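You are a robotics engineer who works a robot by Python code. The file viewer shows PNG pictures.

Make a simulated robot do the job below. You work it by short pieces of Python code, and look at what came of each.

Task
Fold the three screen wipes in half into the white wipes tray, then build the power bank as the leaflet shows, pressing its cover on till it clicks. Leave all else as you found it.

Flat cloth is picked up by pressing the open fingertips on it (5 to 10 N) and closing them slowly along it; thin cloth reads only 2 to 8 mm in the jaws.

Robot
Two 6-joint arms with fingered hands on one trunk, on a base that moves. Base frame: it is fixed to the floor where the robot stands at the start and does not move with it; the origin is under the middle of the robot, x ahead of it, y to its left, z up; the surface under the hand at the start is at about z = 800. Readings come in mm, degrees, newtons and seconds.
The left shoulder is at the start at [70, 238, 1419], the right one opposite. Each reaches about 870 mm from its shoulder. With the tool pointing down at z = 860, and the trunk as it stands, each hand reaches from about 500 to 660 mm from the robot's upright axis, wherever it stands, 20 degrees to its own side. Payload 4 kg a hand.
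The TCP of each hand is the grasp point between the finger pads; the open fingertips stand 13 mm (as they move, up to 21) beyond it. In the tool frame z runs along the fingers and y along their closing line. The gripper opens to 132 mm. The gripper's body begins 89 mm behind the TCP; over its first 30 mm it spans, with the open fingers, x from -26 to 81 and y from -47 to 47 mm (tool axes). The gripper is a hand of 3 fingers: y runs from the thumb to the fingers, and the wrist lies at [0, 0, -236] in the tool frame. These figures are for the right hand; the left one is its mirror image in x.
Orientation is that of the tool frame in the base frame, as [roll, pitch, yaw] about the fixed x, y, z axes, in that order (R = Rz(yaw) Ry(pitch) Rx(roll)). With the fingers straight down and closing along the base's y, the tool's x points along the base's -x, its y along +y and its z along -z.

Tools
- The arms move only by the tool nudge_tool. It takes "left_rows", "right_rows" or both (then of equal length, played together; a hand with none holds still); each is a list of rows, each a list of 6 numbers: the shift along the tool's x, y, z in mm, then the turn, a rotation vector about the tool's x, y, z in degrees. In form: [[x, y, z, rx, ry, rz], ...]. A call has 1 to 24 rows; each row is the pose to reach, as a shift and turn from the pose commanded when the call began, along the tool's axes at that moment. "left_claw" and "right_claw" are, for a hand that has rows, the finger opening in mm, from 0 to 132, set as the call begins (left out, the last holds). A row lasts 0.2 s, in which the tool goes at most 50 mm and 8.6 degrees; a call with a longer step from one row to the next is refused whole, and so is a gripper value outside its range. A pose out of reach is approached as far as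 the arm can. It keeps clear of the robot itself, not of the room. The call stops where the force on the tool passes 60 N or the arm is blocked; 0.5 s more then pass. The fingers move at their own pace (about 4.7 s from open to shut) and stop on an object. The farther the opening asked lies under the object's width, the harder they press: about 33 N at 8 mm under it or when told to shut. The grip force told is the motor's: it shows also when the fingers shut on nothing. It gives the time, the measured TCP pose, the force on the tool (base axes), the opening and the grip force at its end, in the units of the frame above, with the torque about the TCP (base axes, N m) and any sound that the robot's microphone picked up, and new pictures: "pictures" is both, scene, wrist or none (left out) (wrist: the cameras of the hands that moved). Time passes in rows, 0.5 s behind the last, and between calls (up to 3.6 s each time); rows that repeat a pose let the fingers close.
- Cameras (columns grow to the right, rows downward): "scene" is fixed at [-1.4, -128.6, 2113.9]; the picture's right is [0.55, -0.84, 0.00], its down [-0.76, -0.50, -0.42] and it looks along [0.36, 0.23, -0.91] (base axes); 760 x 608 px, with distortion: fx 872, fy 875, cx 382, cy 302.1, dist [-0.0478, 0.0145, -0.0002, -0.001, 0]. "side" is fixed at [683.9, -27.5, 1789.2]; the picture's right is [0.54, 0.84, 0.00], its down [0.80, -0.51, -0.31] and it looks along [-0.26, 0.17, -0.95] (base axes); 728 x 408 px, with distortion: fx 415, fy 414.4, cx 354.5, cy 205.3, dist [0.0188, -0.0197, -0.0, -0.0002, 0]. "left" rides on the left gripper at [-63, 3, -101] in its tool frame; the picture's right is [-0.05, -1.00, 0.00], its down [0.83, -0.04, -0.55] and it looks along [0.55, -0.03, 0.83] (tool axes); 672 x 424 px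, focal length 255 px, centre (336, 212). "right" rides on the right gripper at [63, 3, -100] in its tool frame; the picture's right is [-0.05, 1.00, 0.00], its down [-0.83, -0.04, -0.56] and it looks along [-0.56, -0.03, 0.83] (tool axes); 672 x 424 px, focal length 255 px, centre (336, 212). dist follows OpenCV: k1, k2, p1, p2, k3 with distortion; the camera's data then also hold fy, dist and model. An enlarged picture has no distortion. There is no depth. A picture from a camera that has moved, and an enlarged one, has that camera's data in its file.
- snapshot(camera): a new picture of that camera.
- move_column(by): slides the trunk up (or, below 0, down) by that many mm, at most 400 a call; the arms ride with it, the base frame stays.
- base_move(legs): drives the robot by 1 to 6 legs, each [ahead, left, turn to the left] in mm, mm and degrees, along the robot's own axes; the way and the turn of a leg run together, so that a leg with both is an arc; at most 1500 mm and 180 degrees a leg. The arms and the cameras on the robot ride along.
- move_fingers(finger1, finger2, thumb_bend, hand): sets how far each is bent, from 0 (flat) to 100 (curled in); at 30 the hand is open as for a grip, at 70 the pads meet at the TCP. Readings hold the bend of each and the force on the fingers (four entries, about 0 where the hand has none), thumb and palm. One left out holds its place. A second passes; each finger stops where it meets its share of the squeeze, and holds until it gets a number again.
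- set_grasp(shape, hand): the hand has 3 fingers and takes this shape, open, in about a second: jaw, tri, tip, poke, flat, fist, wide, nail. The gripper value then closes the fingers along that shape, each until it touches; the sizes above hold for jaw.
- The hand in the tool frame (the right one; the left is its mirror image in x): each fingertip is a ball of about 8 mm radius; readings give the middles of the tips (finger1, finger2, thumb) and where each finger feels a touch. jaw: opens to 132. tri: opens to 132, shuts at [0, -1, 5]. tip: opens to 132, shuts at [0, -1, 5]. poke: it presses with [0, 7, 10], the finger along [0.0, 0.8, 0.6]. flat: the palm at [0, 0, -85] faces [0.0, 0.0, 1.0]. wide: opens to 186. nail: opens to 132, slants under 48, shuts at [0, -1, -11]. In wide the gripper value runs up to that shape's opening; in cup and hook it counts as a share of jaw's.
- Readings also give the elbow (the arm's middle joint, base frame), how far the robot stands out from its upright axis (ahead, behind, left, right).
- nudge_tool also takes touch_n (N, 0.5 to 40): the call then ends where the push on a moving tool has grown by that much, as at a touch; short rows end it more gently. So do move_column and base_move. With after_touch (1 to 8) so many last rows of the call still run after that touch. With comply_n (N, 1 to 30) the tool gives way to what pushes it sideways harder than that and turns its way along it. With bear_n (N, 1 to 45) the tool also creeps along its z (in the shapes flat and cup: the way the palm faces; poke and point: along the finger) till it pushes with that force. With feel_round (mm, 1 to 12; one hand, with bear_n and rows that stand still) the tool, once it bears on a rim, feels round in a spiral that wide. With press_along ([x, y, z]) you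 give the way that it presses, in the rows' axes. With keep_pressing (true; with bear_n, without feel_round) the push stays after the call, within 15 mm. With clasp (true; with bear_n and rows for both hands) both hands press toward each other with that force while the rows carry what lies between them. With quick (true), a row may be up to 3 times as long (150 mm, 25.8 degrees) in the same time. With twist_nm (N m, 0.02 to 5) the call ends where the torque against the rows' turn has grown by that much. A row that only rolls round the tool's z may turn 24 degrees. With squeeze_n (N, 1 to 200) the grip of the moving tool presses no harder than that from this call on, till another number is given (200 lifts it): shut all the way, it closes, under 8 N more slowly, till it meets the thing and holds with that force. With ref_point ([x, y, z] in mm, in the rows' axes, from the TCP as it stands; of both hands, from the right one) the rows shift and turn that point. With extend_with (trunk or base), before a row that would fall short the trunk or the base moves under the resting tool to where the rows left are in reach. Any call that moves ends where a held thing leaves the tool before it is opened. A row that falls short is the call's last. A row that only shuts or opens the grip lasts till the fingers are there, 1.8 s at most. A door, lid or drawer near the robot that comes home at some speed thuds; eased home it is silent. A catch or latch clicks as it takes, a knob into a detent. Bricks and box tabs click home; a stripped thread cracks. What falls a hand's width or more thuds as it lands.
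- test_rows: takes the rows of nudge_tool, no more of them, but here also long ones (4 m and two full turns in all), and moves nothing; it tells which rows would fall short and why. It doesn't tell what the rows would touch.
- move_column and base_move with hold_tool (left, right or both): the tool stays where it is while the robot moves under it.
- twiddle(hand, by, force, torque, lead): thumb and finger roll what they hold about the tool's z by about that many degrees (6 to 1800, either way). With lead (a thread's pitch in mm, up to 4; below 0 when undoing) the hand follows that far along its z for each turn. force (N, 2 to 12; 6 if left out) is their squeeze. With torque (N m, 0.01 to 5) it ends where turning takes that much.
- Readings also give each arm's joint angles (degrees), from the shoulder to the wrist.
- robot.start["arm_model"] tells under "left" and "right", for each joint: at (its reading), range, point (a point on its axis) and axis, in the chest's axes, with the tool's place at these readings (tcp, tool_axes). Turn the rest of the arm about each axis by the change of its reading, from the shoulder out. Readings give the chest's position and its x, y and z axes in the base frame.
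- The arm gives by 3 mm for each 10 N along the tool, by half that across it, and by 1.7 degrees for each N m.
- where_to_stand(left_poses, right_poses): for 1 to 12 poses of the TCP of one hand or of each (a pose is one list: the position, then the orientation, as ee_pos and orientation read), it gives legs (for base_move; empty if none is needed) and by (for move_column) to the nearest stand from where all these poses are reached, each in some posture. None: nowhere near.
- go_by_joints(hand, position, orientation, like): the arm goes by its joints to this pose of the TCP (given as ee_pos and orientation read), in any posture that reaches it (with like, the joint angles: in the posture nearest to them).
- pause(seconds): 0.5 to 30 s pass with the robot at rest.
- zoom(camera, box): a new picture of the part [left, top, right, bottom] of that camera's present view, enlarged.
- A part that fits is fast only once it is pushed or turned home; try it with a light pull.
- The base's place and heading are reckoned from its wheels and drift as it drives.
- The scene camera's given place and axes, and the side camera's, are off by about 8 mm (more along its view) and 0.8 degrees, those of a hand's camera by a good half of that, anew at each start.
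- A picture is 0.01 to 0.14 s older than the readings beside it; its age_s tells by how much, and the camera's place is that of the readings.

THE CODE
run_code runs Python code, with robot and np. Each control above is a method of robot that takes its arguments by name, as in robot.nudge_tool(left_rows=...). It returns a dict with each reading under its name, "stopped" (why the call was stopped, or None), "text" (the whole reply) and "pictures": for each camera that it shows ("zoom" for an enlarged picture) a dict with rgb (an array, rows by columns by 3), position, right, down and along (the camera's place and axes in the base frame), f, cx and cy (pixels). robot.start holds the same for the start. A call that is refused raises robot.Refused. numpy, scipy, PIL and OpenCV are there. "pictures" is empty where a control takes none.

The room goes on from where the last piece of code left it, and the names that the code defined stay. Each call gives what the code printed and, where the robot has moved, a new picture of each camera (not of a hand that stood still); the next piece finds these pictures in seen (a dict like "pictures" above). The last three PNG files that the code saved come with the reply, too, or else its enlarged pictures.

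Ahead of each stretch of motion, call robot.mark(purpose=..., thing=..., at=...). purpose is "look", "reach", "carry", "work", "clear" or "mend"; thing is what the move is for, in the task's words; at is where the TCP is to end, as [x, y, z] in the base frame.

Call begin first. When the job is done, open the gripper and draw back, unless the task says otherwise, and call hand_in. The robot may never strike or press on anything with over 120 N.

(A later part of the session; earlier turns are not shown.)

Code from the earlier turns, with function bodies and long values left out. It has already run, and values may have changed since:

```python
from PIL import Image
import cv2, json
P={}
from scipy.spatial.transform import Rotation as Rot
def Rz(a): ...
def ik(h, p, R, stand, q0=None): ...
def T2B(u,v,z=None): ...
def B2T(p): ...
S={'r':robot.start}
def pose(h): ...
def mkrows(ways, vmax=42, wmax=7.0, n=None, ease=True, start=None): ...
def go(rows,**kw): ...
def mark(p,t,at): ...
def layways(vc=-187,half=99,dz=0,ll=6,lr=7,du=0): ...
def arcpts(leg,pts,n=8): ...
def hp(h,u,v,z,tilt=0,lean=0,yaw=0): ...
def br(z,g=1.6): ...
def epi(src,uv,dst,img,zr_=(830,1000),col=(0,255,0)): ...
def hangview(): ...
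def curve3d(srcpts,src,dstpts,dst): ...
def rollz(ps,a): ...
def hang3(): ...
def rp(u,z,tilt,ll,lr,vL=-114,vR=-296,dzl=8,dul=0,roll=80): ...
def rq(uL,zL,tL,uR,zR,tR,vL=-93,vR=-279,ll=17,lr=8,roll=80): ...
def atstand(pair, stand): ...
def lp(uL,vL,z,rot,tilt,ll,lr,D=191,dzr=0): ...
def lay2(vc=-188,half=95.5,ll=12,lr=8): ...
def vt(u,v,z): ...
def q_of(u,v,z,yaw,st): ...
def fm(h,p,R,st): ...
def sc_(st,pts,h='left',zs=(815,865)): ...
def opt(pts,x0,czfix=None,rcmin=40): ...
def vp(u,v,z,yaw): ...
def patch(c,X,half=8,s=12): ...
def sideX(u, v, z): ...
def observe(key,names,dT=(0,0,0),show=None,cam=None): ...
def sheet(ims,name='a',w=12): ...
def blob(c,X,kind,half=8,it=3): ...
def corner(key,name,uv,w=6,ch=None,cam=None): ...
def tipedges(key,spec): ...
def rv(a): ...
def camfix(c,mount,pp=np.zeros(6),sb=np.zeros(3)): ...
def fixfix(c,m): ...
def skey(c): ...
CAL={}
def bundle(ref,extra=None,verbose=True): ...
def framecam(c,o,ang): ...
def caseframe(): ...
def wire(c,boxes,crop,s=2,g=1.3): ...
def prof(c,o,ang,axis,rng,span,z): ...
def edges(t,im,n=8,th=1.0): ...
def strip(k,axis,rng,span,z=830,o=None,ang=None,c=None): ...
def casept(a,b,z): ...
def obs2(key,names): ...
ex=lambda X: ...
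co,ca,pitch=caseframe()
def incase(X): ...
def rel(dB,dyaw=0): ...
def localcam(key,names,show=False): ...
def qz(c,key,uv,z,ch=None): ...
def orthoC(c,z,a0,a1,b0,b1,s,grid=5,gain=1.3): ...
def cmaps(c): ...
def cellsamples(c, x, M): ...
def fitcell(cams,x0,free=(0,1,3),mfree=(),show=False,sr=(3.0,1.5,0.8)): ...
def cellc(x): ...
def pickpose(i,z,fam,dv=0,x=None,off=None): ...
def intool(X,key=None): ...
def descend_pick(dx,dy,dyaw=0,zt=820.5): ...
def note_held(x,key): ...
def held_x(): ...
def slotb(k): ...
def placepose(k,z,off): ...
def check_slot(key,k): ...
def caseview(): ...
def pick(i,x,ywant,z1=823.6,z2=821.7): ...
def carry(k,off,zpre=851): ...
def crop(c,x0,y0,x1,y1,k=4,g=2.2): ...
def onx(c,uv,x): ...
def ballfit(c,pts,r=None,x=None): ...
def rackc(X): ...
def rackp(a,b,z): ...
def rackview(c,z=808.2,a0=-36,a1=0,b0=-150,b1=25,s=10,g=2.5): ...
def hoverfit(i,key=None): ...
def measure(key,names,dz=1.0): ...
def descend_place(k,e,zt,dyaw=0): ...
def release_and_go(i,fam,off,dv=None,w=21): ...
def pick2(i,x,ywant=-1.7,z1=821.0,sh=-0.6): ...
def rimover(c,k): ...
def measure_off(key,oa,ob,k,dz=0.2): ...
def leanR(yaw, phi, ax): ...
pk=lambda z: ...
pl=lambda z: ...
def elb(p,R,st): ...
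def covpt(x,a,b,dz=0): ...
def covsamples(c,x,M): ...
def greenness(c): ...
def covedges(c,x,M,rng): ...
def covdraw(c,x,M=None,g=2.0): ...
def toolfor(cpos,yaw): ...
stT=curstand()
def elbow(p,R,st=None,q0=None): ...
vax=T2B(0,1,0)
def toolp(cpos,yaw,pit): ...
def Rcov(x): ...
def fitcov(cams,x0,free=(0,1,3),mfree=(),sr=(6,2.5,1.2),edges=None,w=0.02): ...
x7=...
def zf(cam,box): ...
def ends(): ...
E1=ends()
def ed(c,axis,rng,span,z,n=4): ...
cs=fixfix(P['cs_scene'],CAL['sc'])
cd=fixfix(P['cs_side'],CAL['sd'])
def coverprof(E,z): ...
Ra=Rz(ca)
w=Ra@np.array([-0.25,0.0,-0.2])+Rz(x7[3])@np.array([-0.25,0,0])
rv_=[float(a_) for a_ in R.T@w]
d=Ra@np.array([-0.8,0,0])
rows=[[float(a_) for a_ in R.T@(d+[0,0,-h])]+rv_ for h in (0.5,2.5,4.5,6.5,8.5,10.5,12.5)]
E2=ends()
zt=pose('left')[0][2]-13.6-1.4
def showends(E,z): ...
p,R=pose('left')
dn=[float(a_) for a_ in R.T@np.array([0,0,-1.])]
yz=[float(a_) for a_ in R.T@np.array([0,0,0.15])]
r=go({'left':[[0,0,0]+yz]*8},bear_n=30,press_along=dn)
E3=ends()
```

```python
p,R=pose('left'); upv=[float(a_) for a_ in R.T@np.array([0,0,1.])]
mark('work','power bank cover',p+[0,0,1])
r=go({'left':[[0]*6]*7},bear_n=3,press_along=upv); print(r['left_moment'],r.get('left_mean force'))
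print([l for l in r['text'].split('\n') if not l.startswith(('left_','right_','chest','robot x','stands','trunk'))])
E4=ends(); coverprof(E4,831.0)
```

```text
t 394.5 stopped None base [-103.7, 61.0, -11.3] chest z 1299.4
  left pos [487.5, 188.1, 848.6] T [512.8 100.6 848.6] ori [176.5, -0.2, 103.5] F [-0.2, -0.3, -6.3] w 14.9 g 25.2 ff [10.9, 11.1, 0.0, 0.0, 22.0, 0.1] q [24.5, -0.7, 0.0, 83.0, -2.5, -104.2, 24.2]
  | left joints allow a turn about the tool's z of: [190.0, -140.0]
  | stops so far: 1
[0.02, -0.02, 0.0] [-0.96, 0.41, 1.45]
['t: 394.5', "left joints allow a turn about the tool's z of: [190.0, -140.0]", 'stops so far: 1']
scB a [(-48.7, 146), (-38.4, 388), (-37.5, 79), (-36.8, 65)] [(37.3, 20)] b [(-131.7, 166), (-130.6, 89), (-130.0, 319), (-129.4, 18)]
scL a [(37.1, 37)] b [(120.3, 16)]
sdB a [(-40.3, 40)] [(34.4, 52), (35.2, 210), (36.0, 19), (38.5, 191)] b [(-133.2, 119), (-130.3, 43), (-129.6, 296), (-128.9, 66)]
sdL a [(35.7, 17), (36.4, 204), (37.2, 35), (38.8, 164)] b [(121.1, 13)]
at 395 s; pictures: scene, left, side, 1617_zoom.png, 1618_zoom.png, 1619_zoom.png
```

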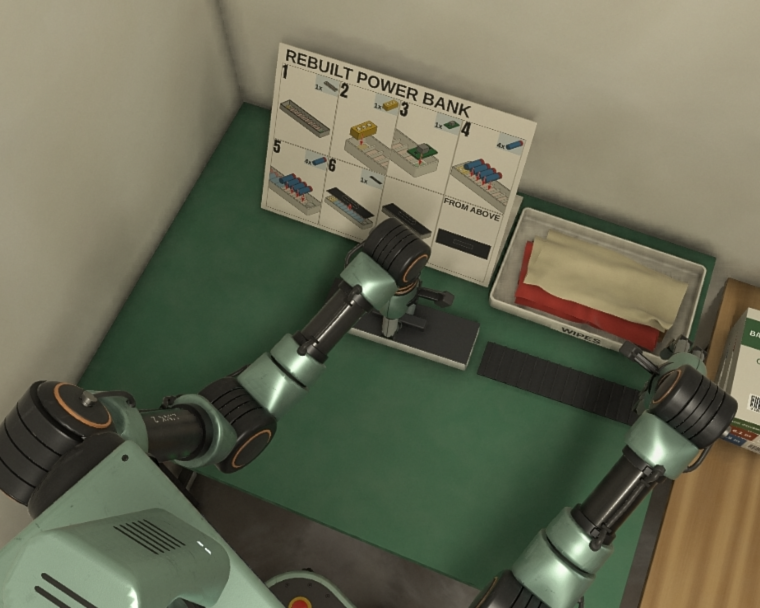

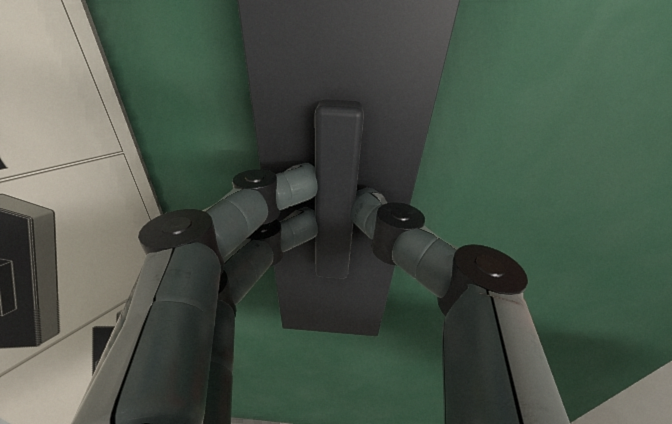

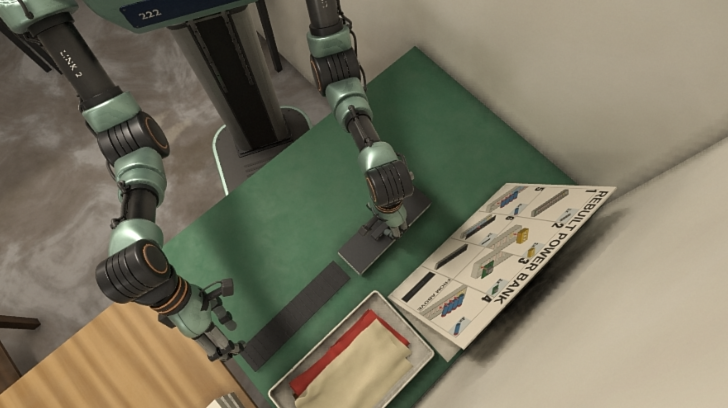

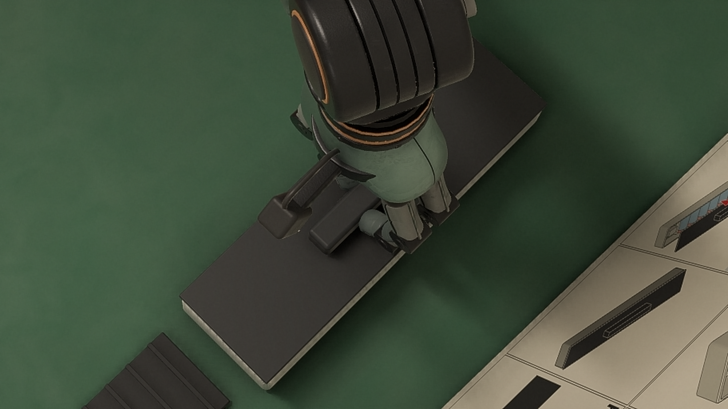

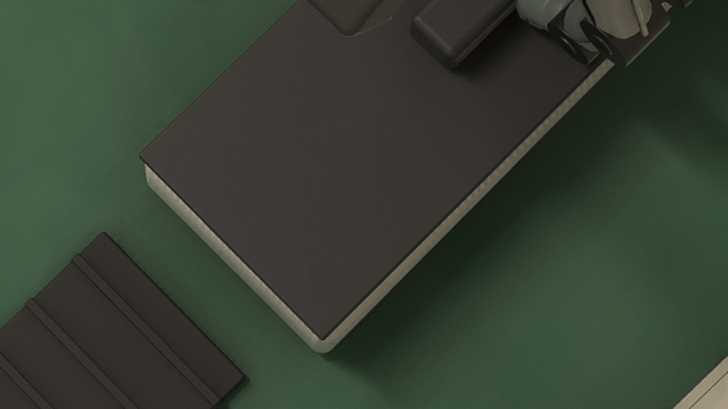

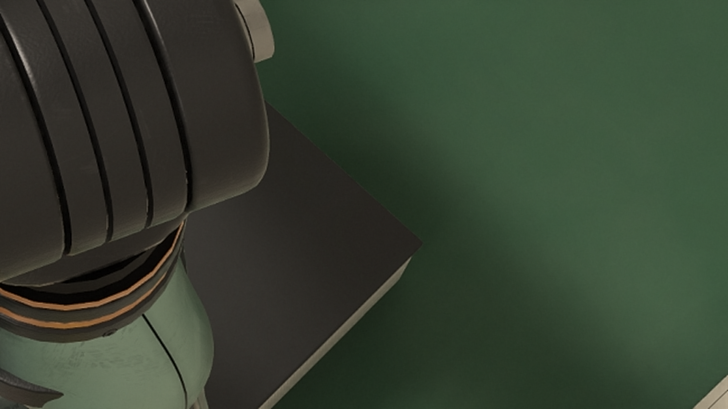

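```python
p,R=pose('left'); mark('carry','power bank',p-[0,0,2.5])
r=go({'left':[rel([0,0,-2]),rel([0,0,-4.4]),rel([0,0,-4.4])]})
print([l for l in r['text'].split('\n') if not l.startswith(('left_','right_','chest','robot x','stands','trunk'))])
E5=ends(); coverprof(E5,831.0); showends(E5,831.0)
```

```text
t 395.5 stopped None base [-103.7, 61.0, -11.3] chest z 1299.6
  left pos [488.1, 187.8, 846.0] T [513.3 100.2 846. ] ori [176.2, -0.2, 103.5] F [2.0, 0.0, -1.2] w 14.9 g 24.7 ff [12.4, 12.2, 0.0, 0.0, 23.2, 0.0] q [24.4, -0.8, 0.0, 82.5, -2.6, -103.4, 24.3]
  | left joints allow a turn about the tool's z of: [190.0, -140.0]
  | stops so far: 1
['t: 395.5', "left joints allow a turn about the tool's z of: [190.0, -140.0]", 'stops so far: 1']
scB a [(-48.9, 110), (-38.7, 382), (-37.7, 81), (-37.0, 68)] [(36.8, 19)] b [(-132.6, 6), (-131.9, 162), (-131.1, 96), (-130.5, 303)]
scL a [(37.2, 34)] b [(119.7, 17)]
sdB a [(-38.6, 41)] [(35.8, 55), (36.7, 215), (38.7, 25), (39.9, 176)] b [(-133.7, 103), (-131.3, 56), (-130.4, 312), (-129.7, 69)]
sdL a [(36.4, 16), (37.1, 186), (37.8, 28), (39.4, 154)] b [(119.9, 13)]
at 396 s; pictures: scene, side, a.png
```

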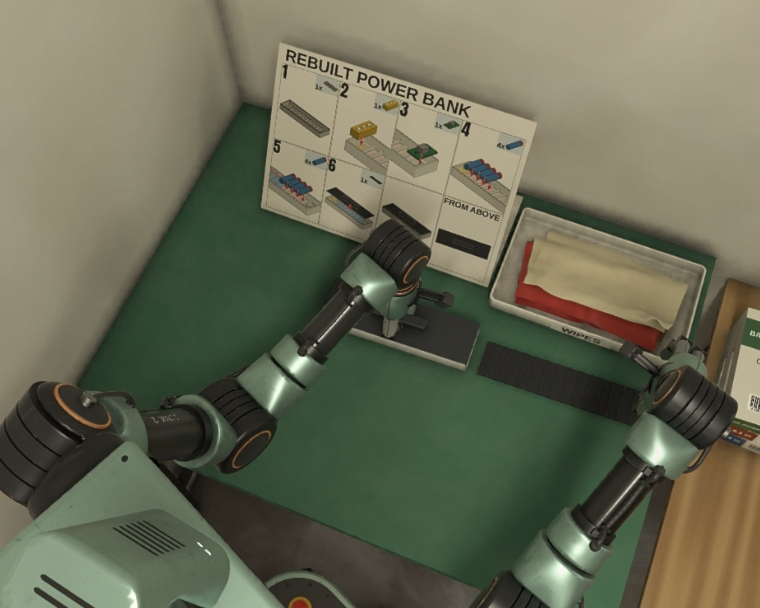

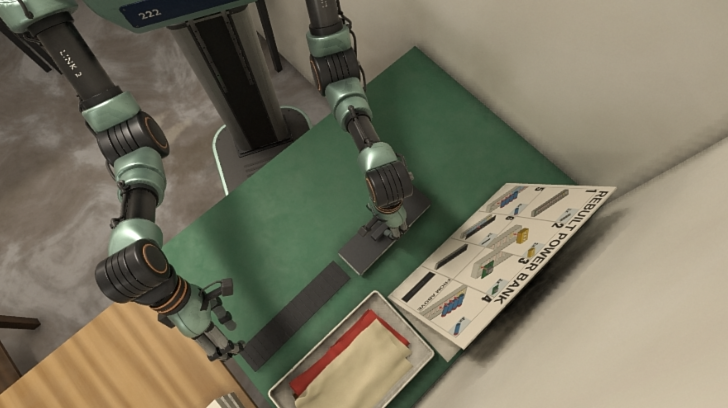

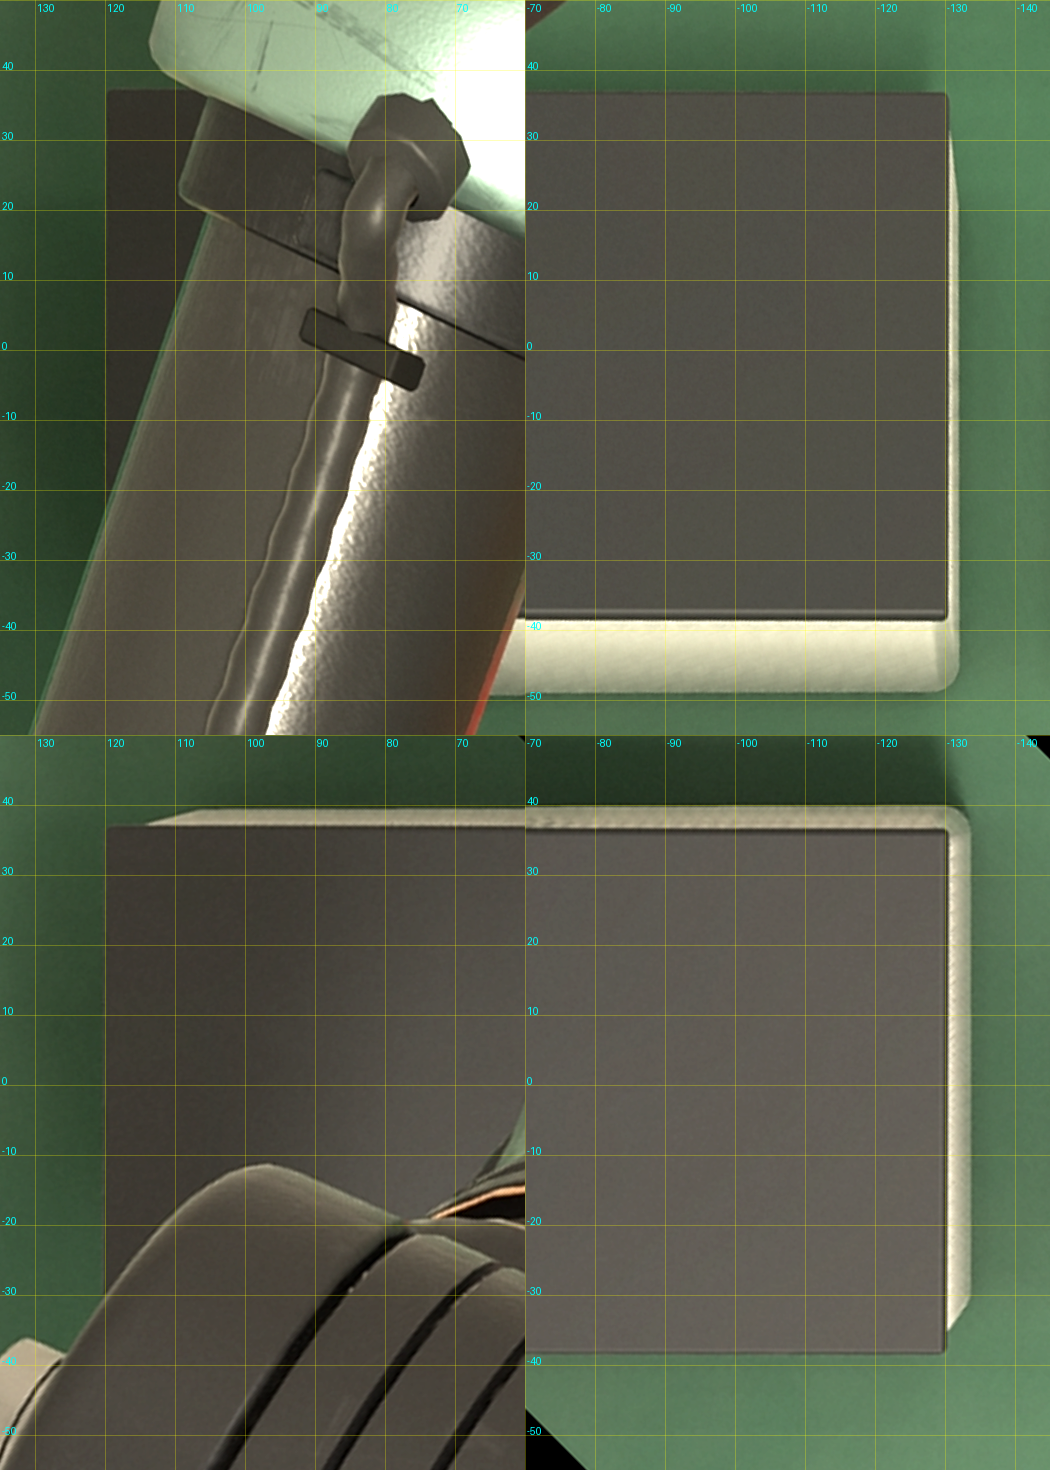

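```python
p,R=pose('left')
Rr=Rot.from_rotvec(np.radians(-24)*vax).as_matrix()@R
rows,ab=mkrows({'left':[(p+[0,0,32],R),(T2B(505,150,965),Rr)]},vmax=36,wmax=6)
q=None
for pp,Rq in ab['left']:
    q,e,J=ik('left',pp,Rq,stT,q); print(B2T(pp).round(),round(fm('left',pp,Rq,stT),1),'elbow',B2T(J[2]).round(),'wrist',B2T(J[4]).round())
rr=[[0]*6,[0]*6]+rows['left']
t=robot.test_rows(left_rows=rr); print(t['text'][:60])
if 'every row' in t['text']:
    mark('clear','power bank cover',ab['left'][-1][0])
    r=go({'left':rr},left_claw=60); print(r.get('heard'))
    E6=ends(); coverprof(E6,831.0)
    a=robot.zoom(camera='scene',box=[300,190,740,450])['pictures']['zoom']; b=robot.zoom(camera='side',box=[230,160,470,408])['pictures']['zoom']
    Image.fromarray(cv2.resize(br(a,1.2),None,fx=2,fy=2,interpolation=cv2.INTER_CUBIC)).save('a.png'); Image.fromarray(cv2.resize(br(b,1.2),None,fx=2,fy=2,interpolation=cv2.INTER_CUBIC)).save('b.png')
```

```text
[513. 100. 863.] 4.1 elbow [ 211.  211. 1024.] wrist [ 498.   98. 1099.]
[513. 101. 891.] 2.7 elbow [ 208.  209. 1022.] wrist [ 487.   99. 1125.]
[512. 106. 914.] 2.6 elbow [ 195.  209. 1016.] wrist [ 465.  104. 1145.]
[511. 116. 934.] 2.9 elbow [ 183.  213. 1009.] wrist [ 443.  114. 1161.]
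[508. 130. 951.] 3.5 elbow [ 170.  223. 1002.] wrist [ 420.  128. 1171.]
[506. 143. 962.] 4.5 elbow [158. 237. 996.] wrist [ 403.  142. 1174.]
[505. 150. 965.] 5.0 elbow [153. 245. 994.] wrist [ 395.  148. 1174.]
every row is in reach
left fingertips at the last pose, as n
t 399.2 stopped None base [-103.7, 61.0, -11.3] chest z 1299.5
  left pos [470.5, 235.5, 964.7] T [504.2 150.2 964.7] ori [152.2, 1.5, 103.5] F [-0.1, 0.2, 0.0] w 59.7 g 0.1 ff [0.0, 0.0, 0.1, 0.1, 0.1, 0.0] q [12.1, 1.2, 0.0, 118.5, -9.2, -104.2, 20.7]
  | left joints allow a turn about the tool's z of: [190.0, -150.0]
  | stops so far: 1
None
scB a [(-48.9, 107), (-38.7, 371), (-37.8, 82), (-37.1, 66)] [(36.8, 22)] b [(-132.6, 6), (-131.9, 158), (-131.1, 98), (-130.5, 301)]
scL a [(33.9, 10)] b [(113.5, 16)]
sdB a [(-38.6, 42)] [(35.8, 53), (36.6, 213), (38.6, 24), (39.8, 176)] b [(-133.7, 103), (-131.3, 55), (-130.4, 310), (-129.7, 69)]
sdL a [(36.3, 29), (37.1, 183), (37.8, 26), (39.4, 161)] b [(120.0, 13)]
at 399 s; pictures: scene, left, side, a.png, b.png
```

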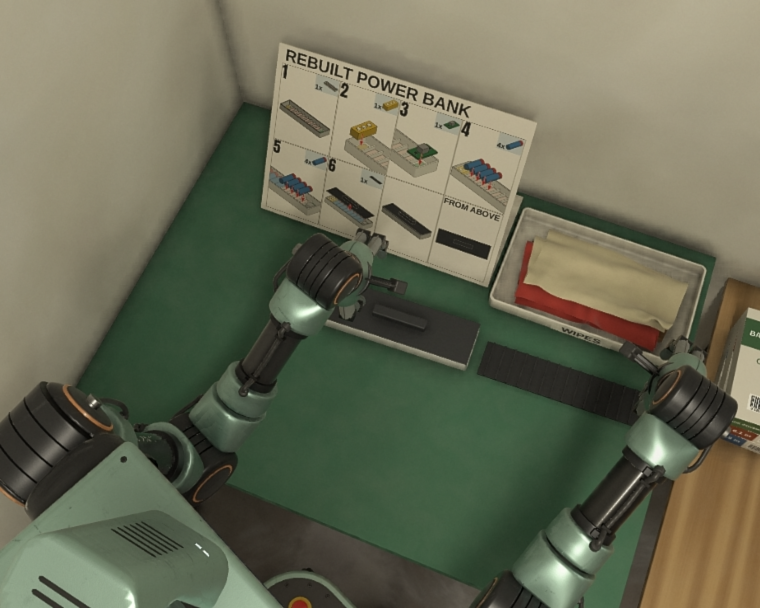

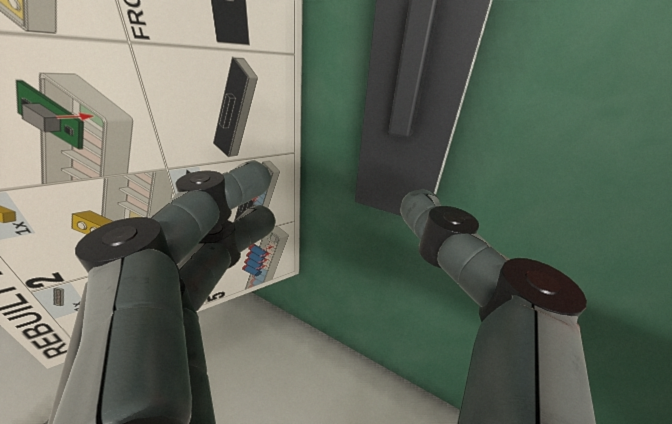

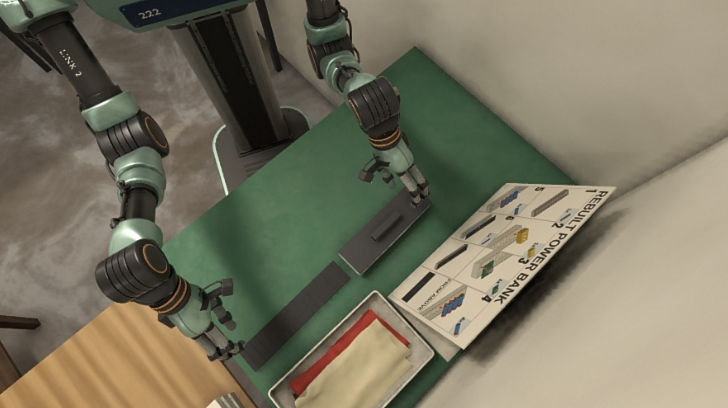

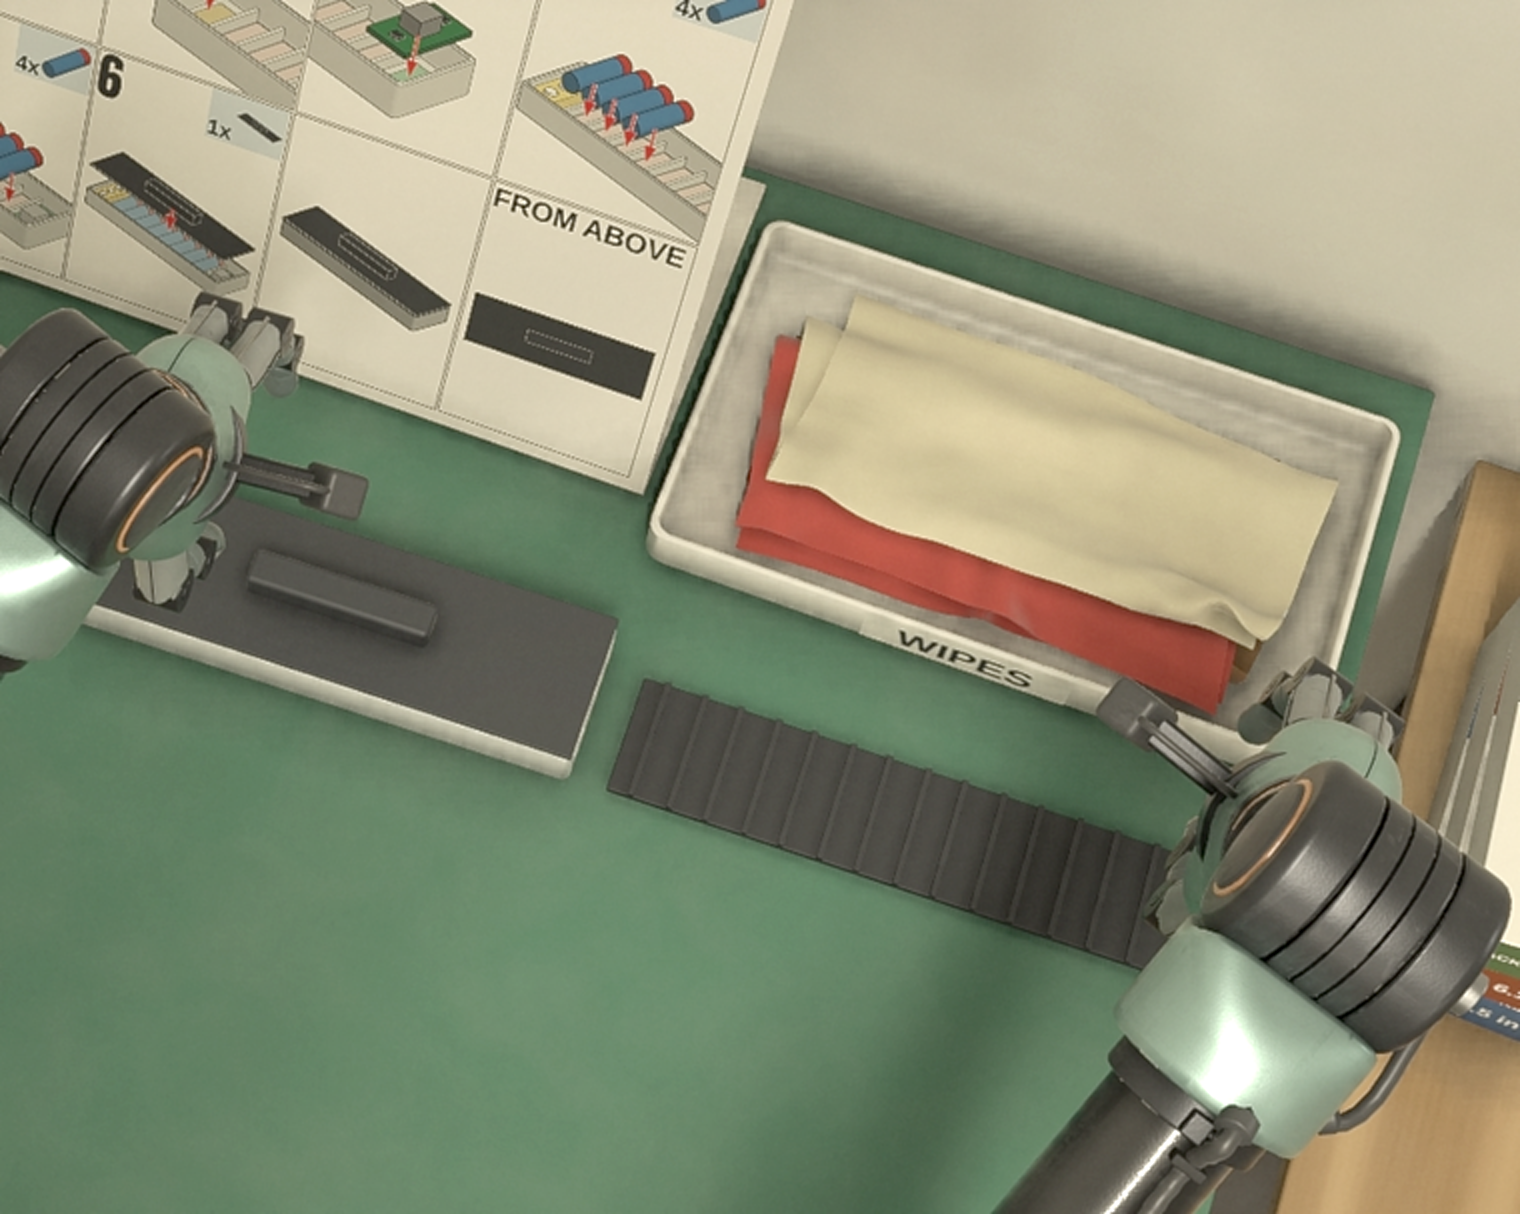

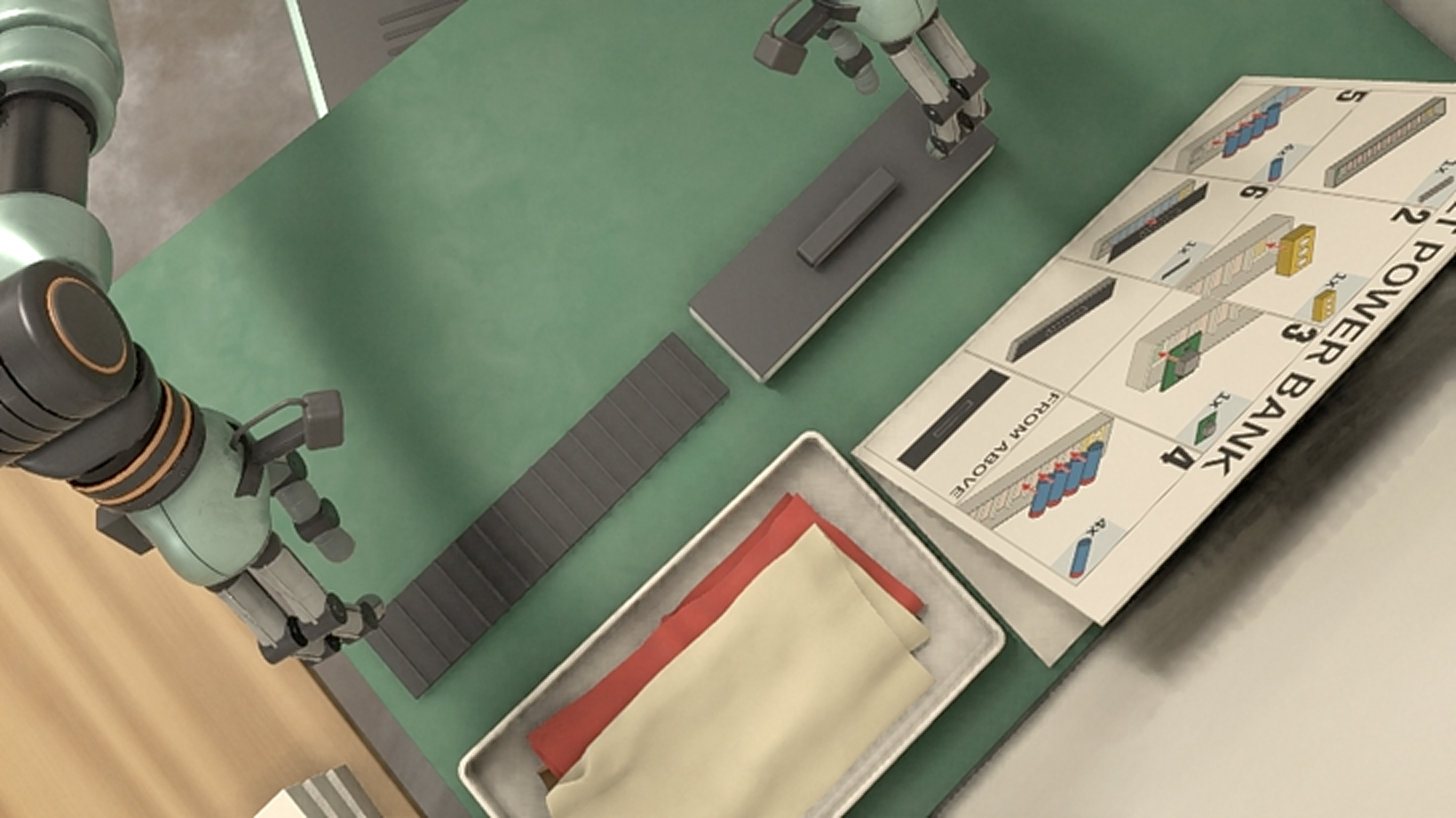

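```python
s=robot.snapshot(camera='scene')['pictures']['scene']; d=robot.snapshot(camera='side')['pictures']['side']
top=np.hstack([P['start_scene']['rgb'],s['rgb']]); bot=np.hstack([P['start_side']['rgb'],d['rgb']])
Image.fromarray(np.vstack([top,np.pad(bot,((0,0),(0,top.shape[1]-bot.shape[1]),(0,0)))])).save('a.png')
print(S['r']['left_gripper_width'], S['r']['right_gripper_width'])
```

```text
59.7 31.4
at 399 s; pictures: a.png
```

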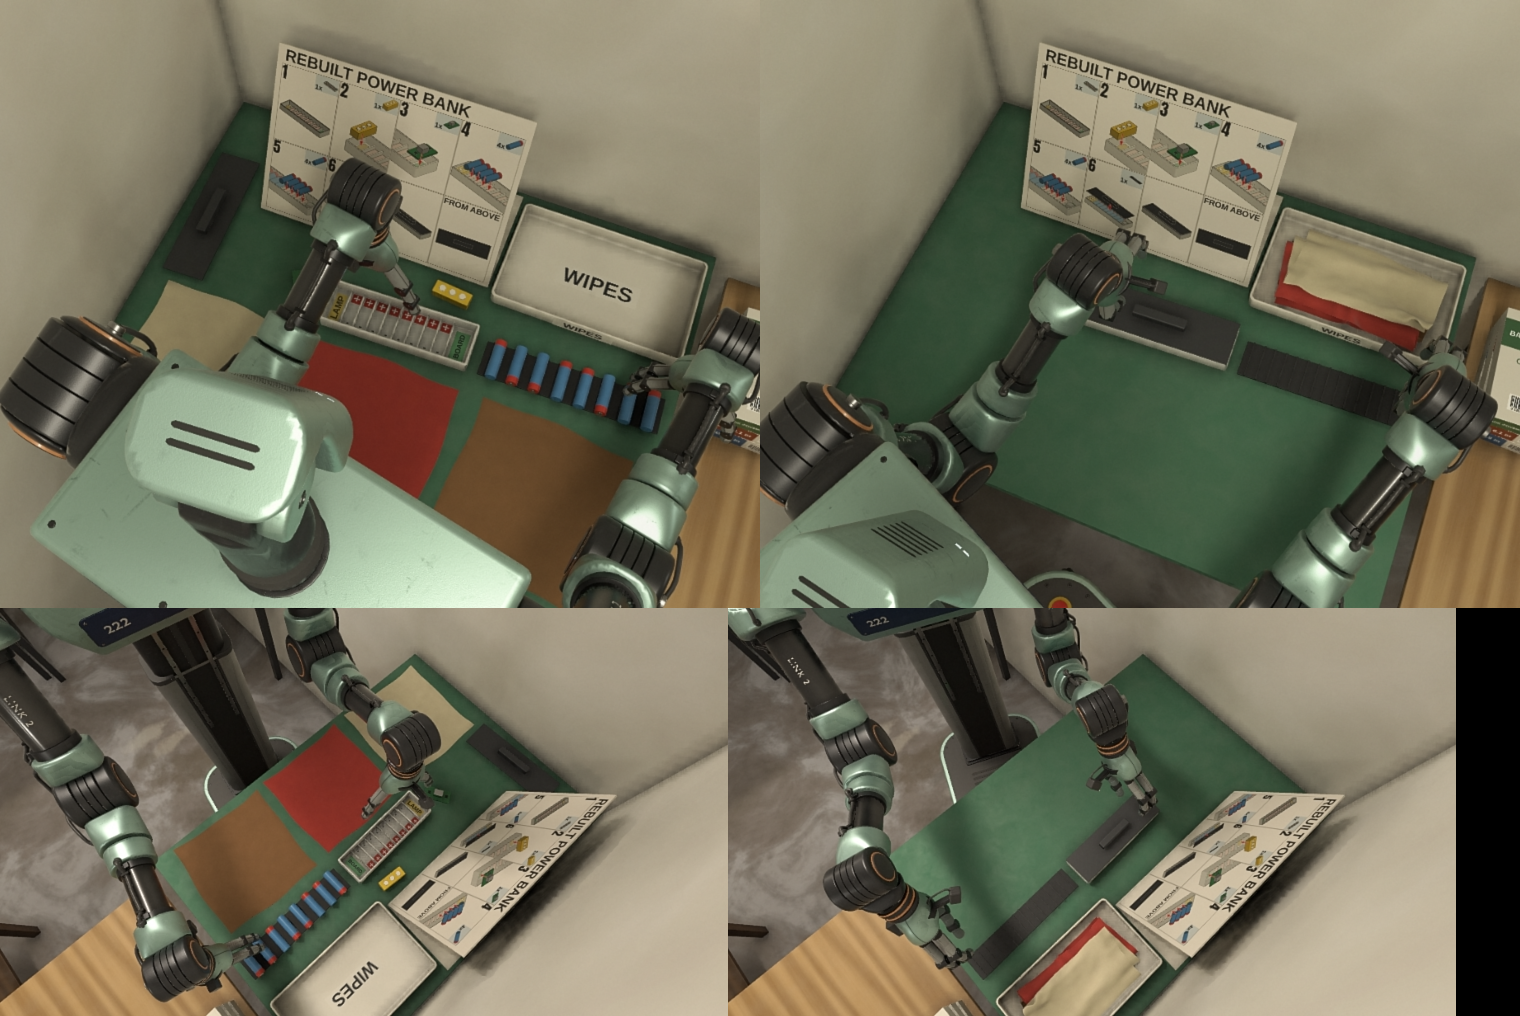

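Request:
hand_in()

```text
Handed in.
```

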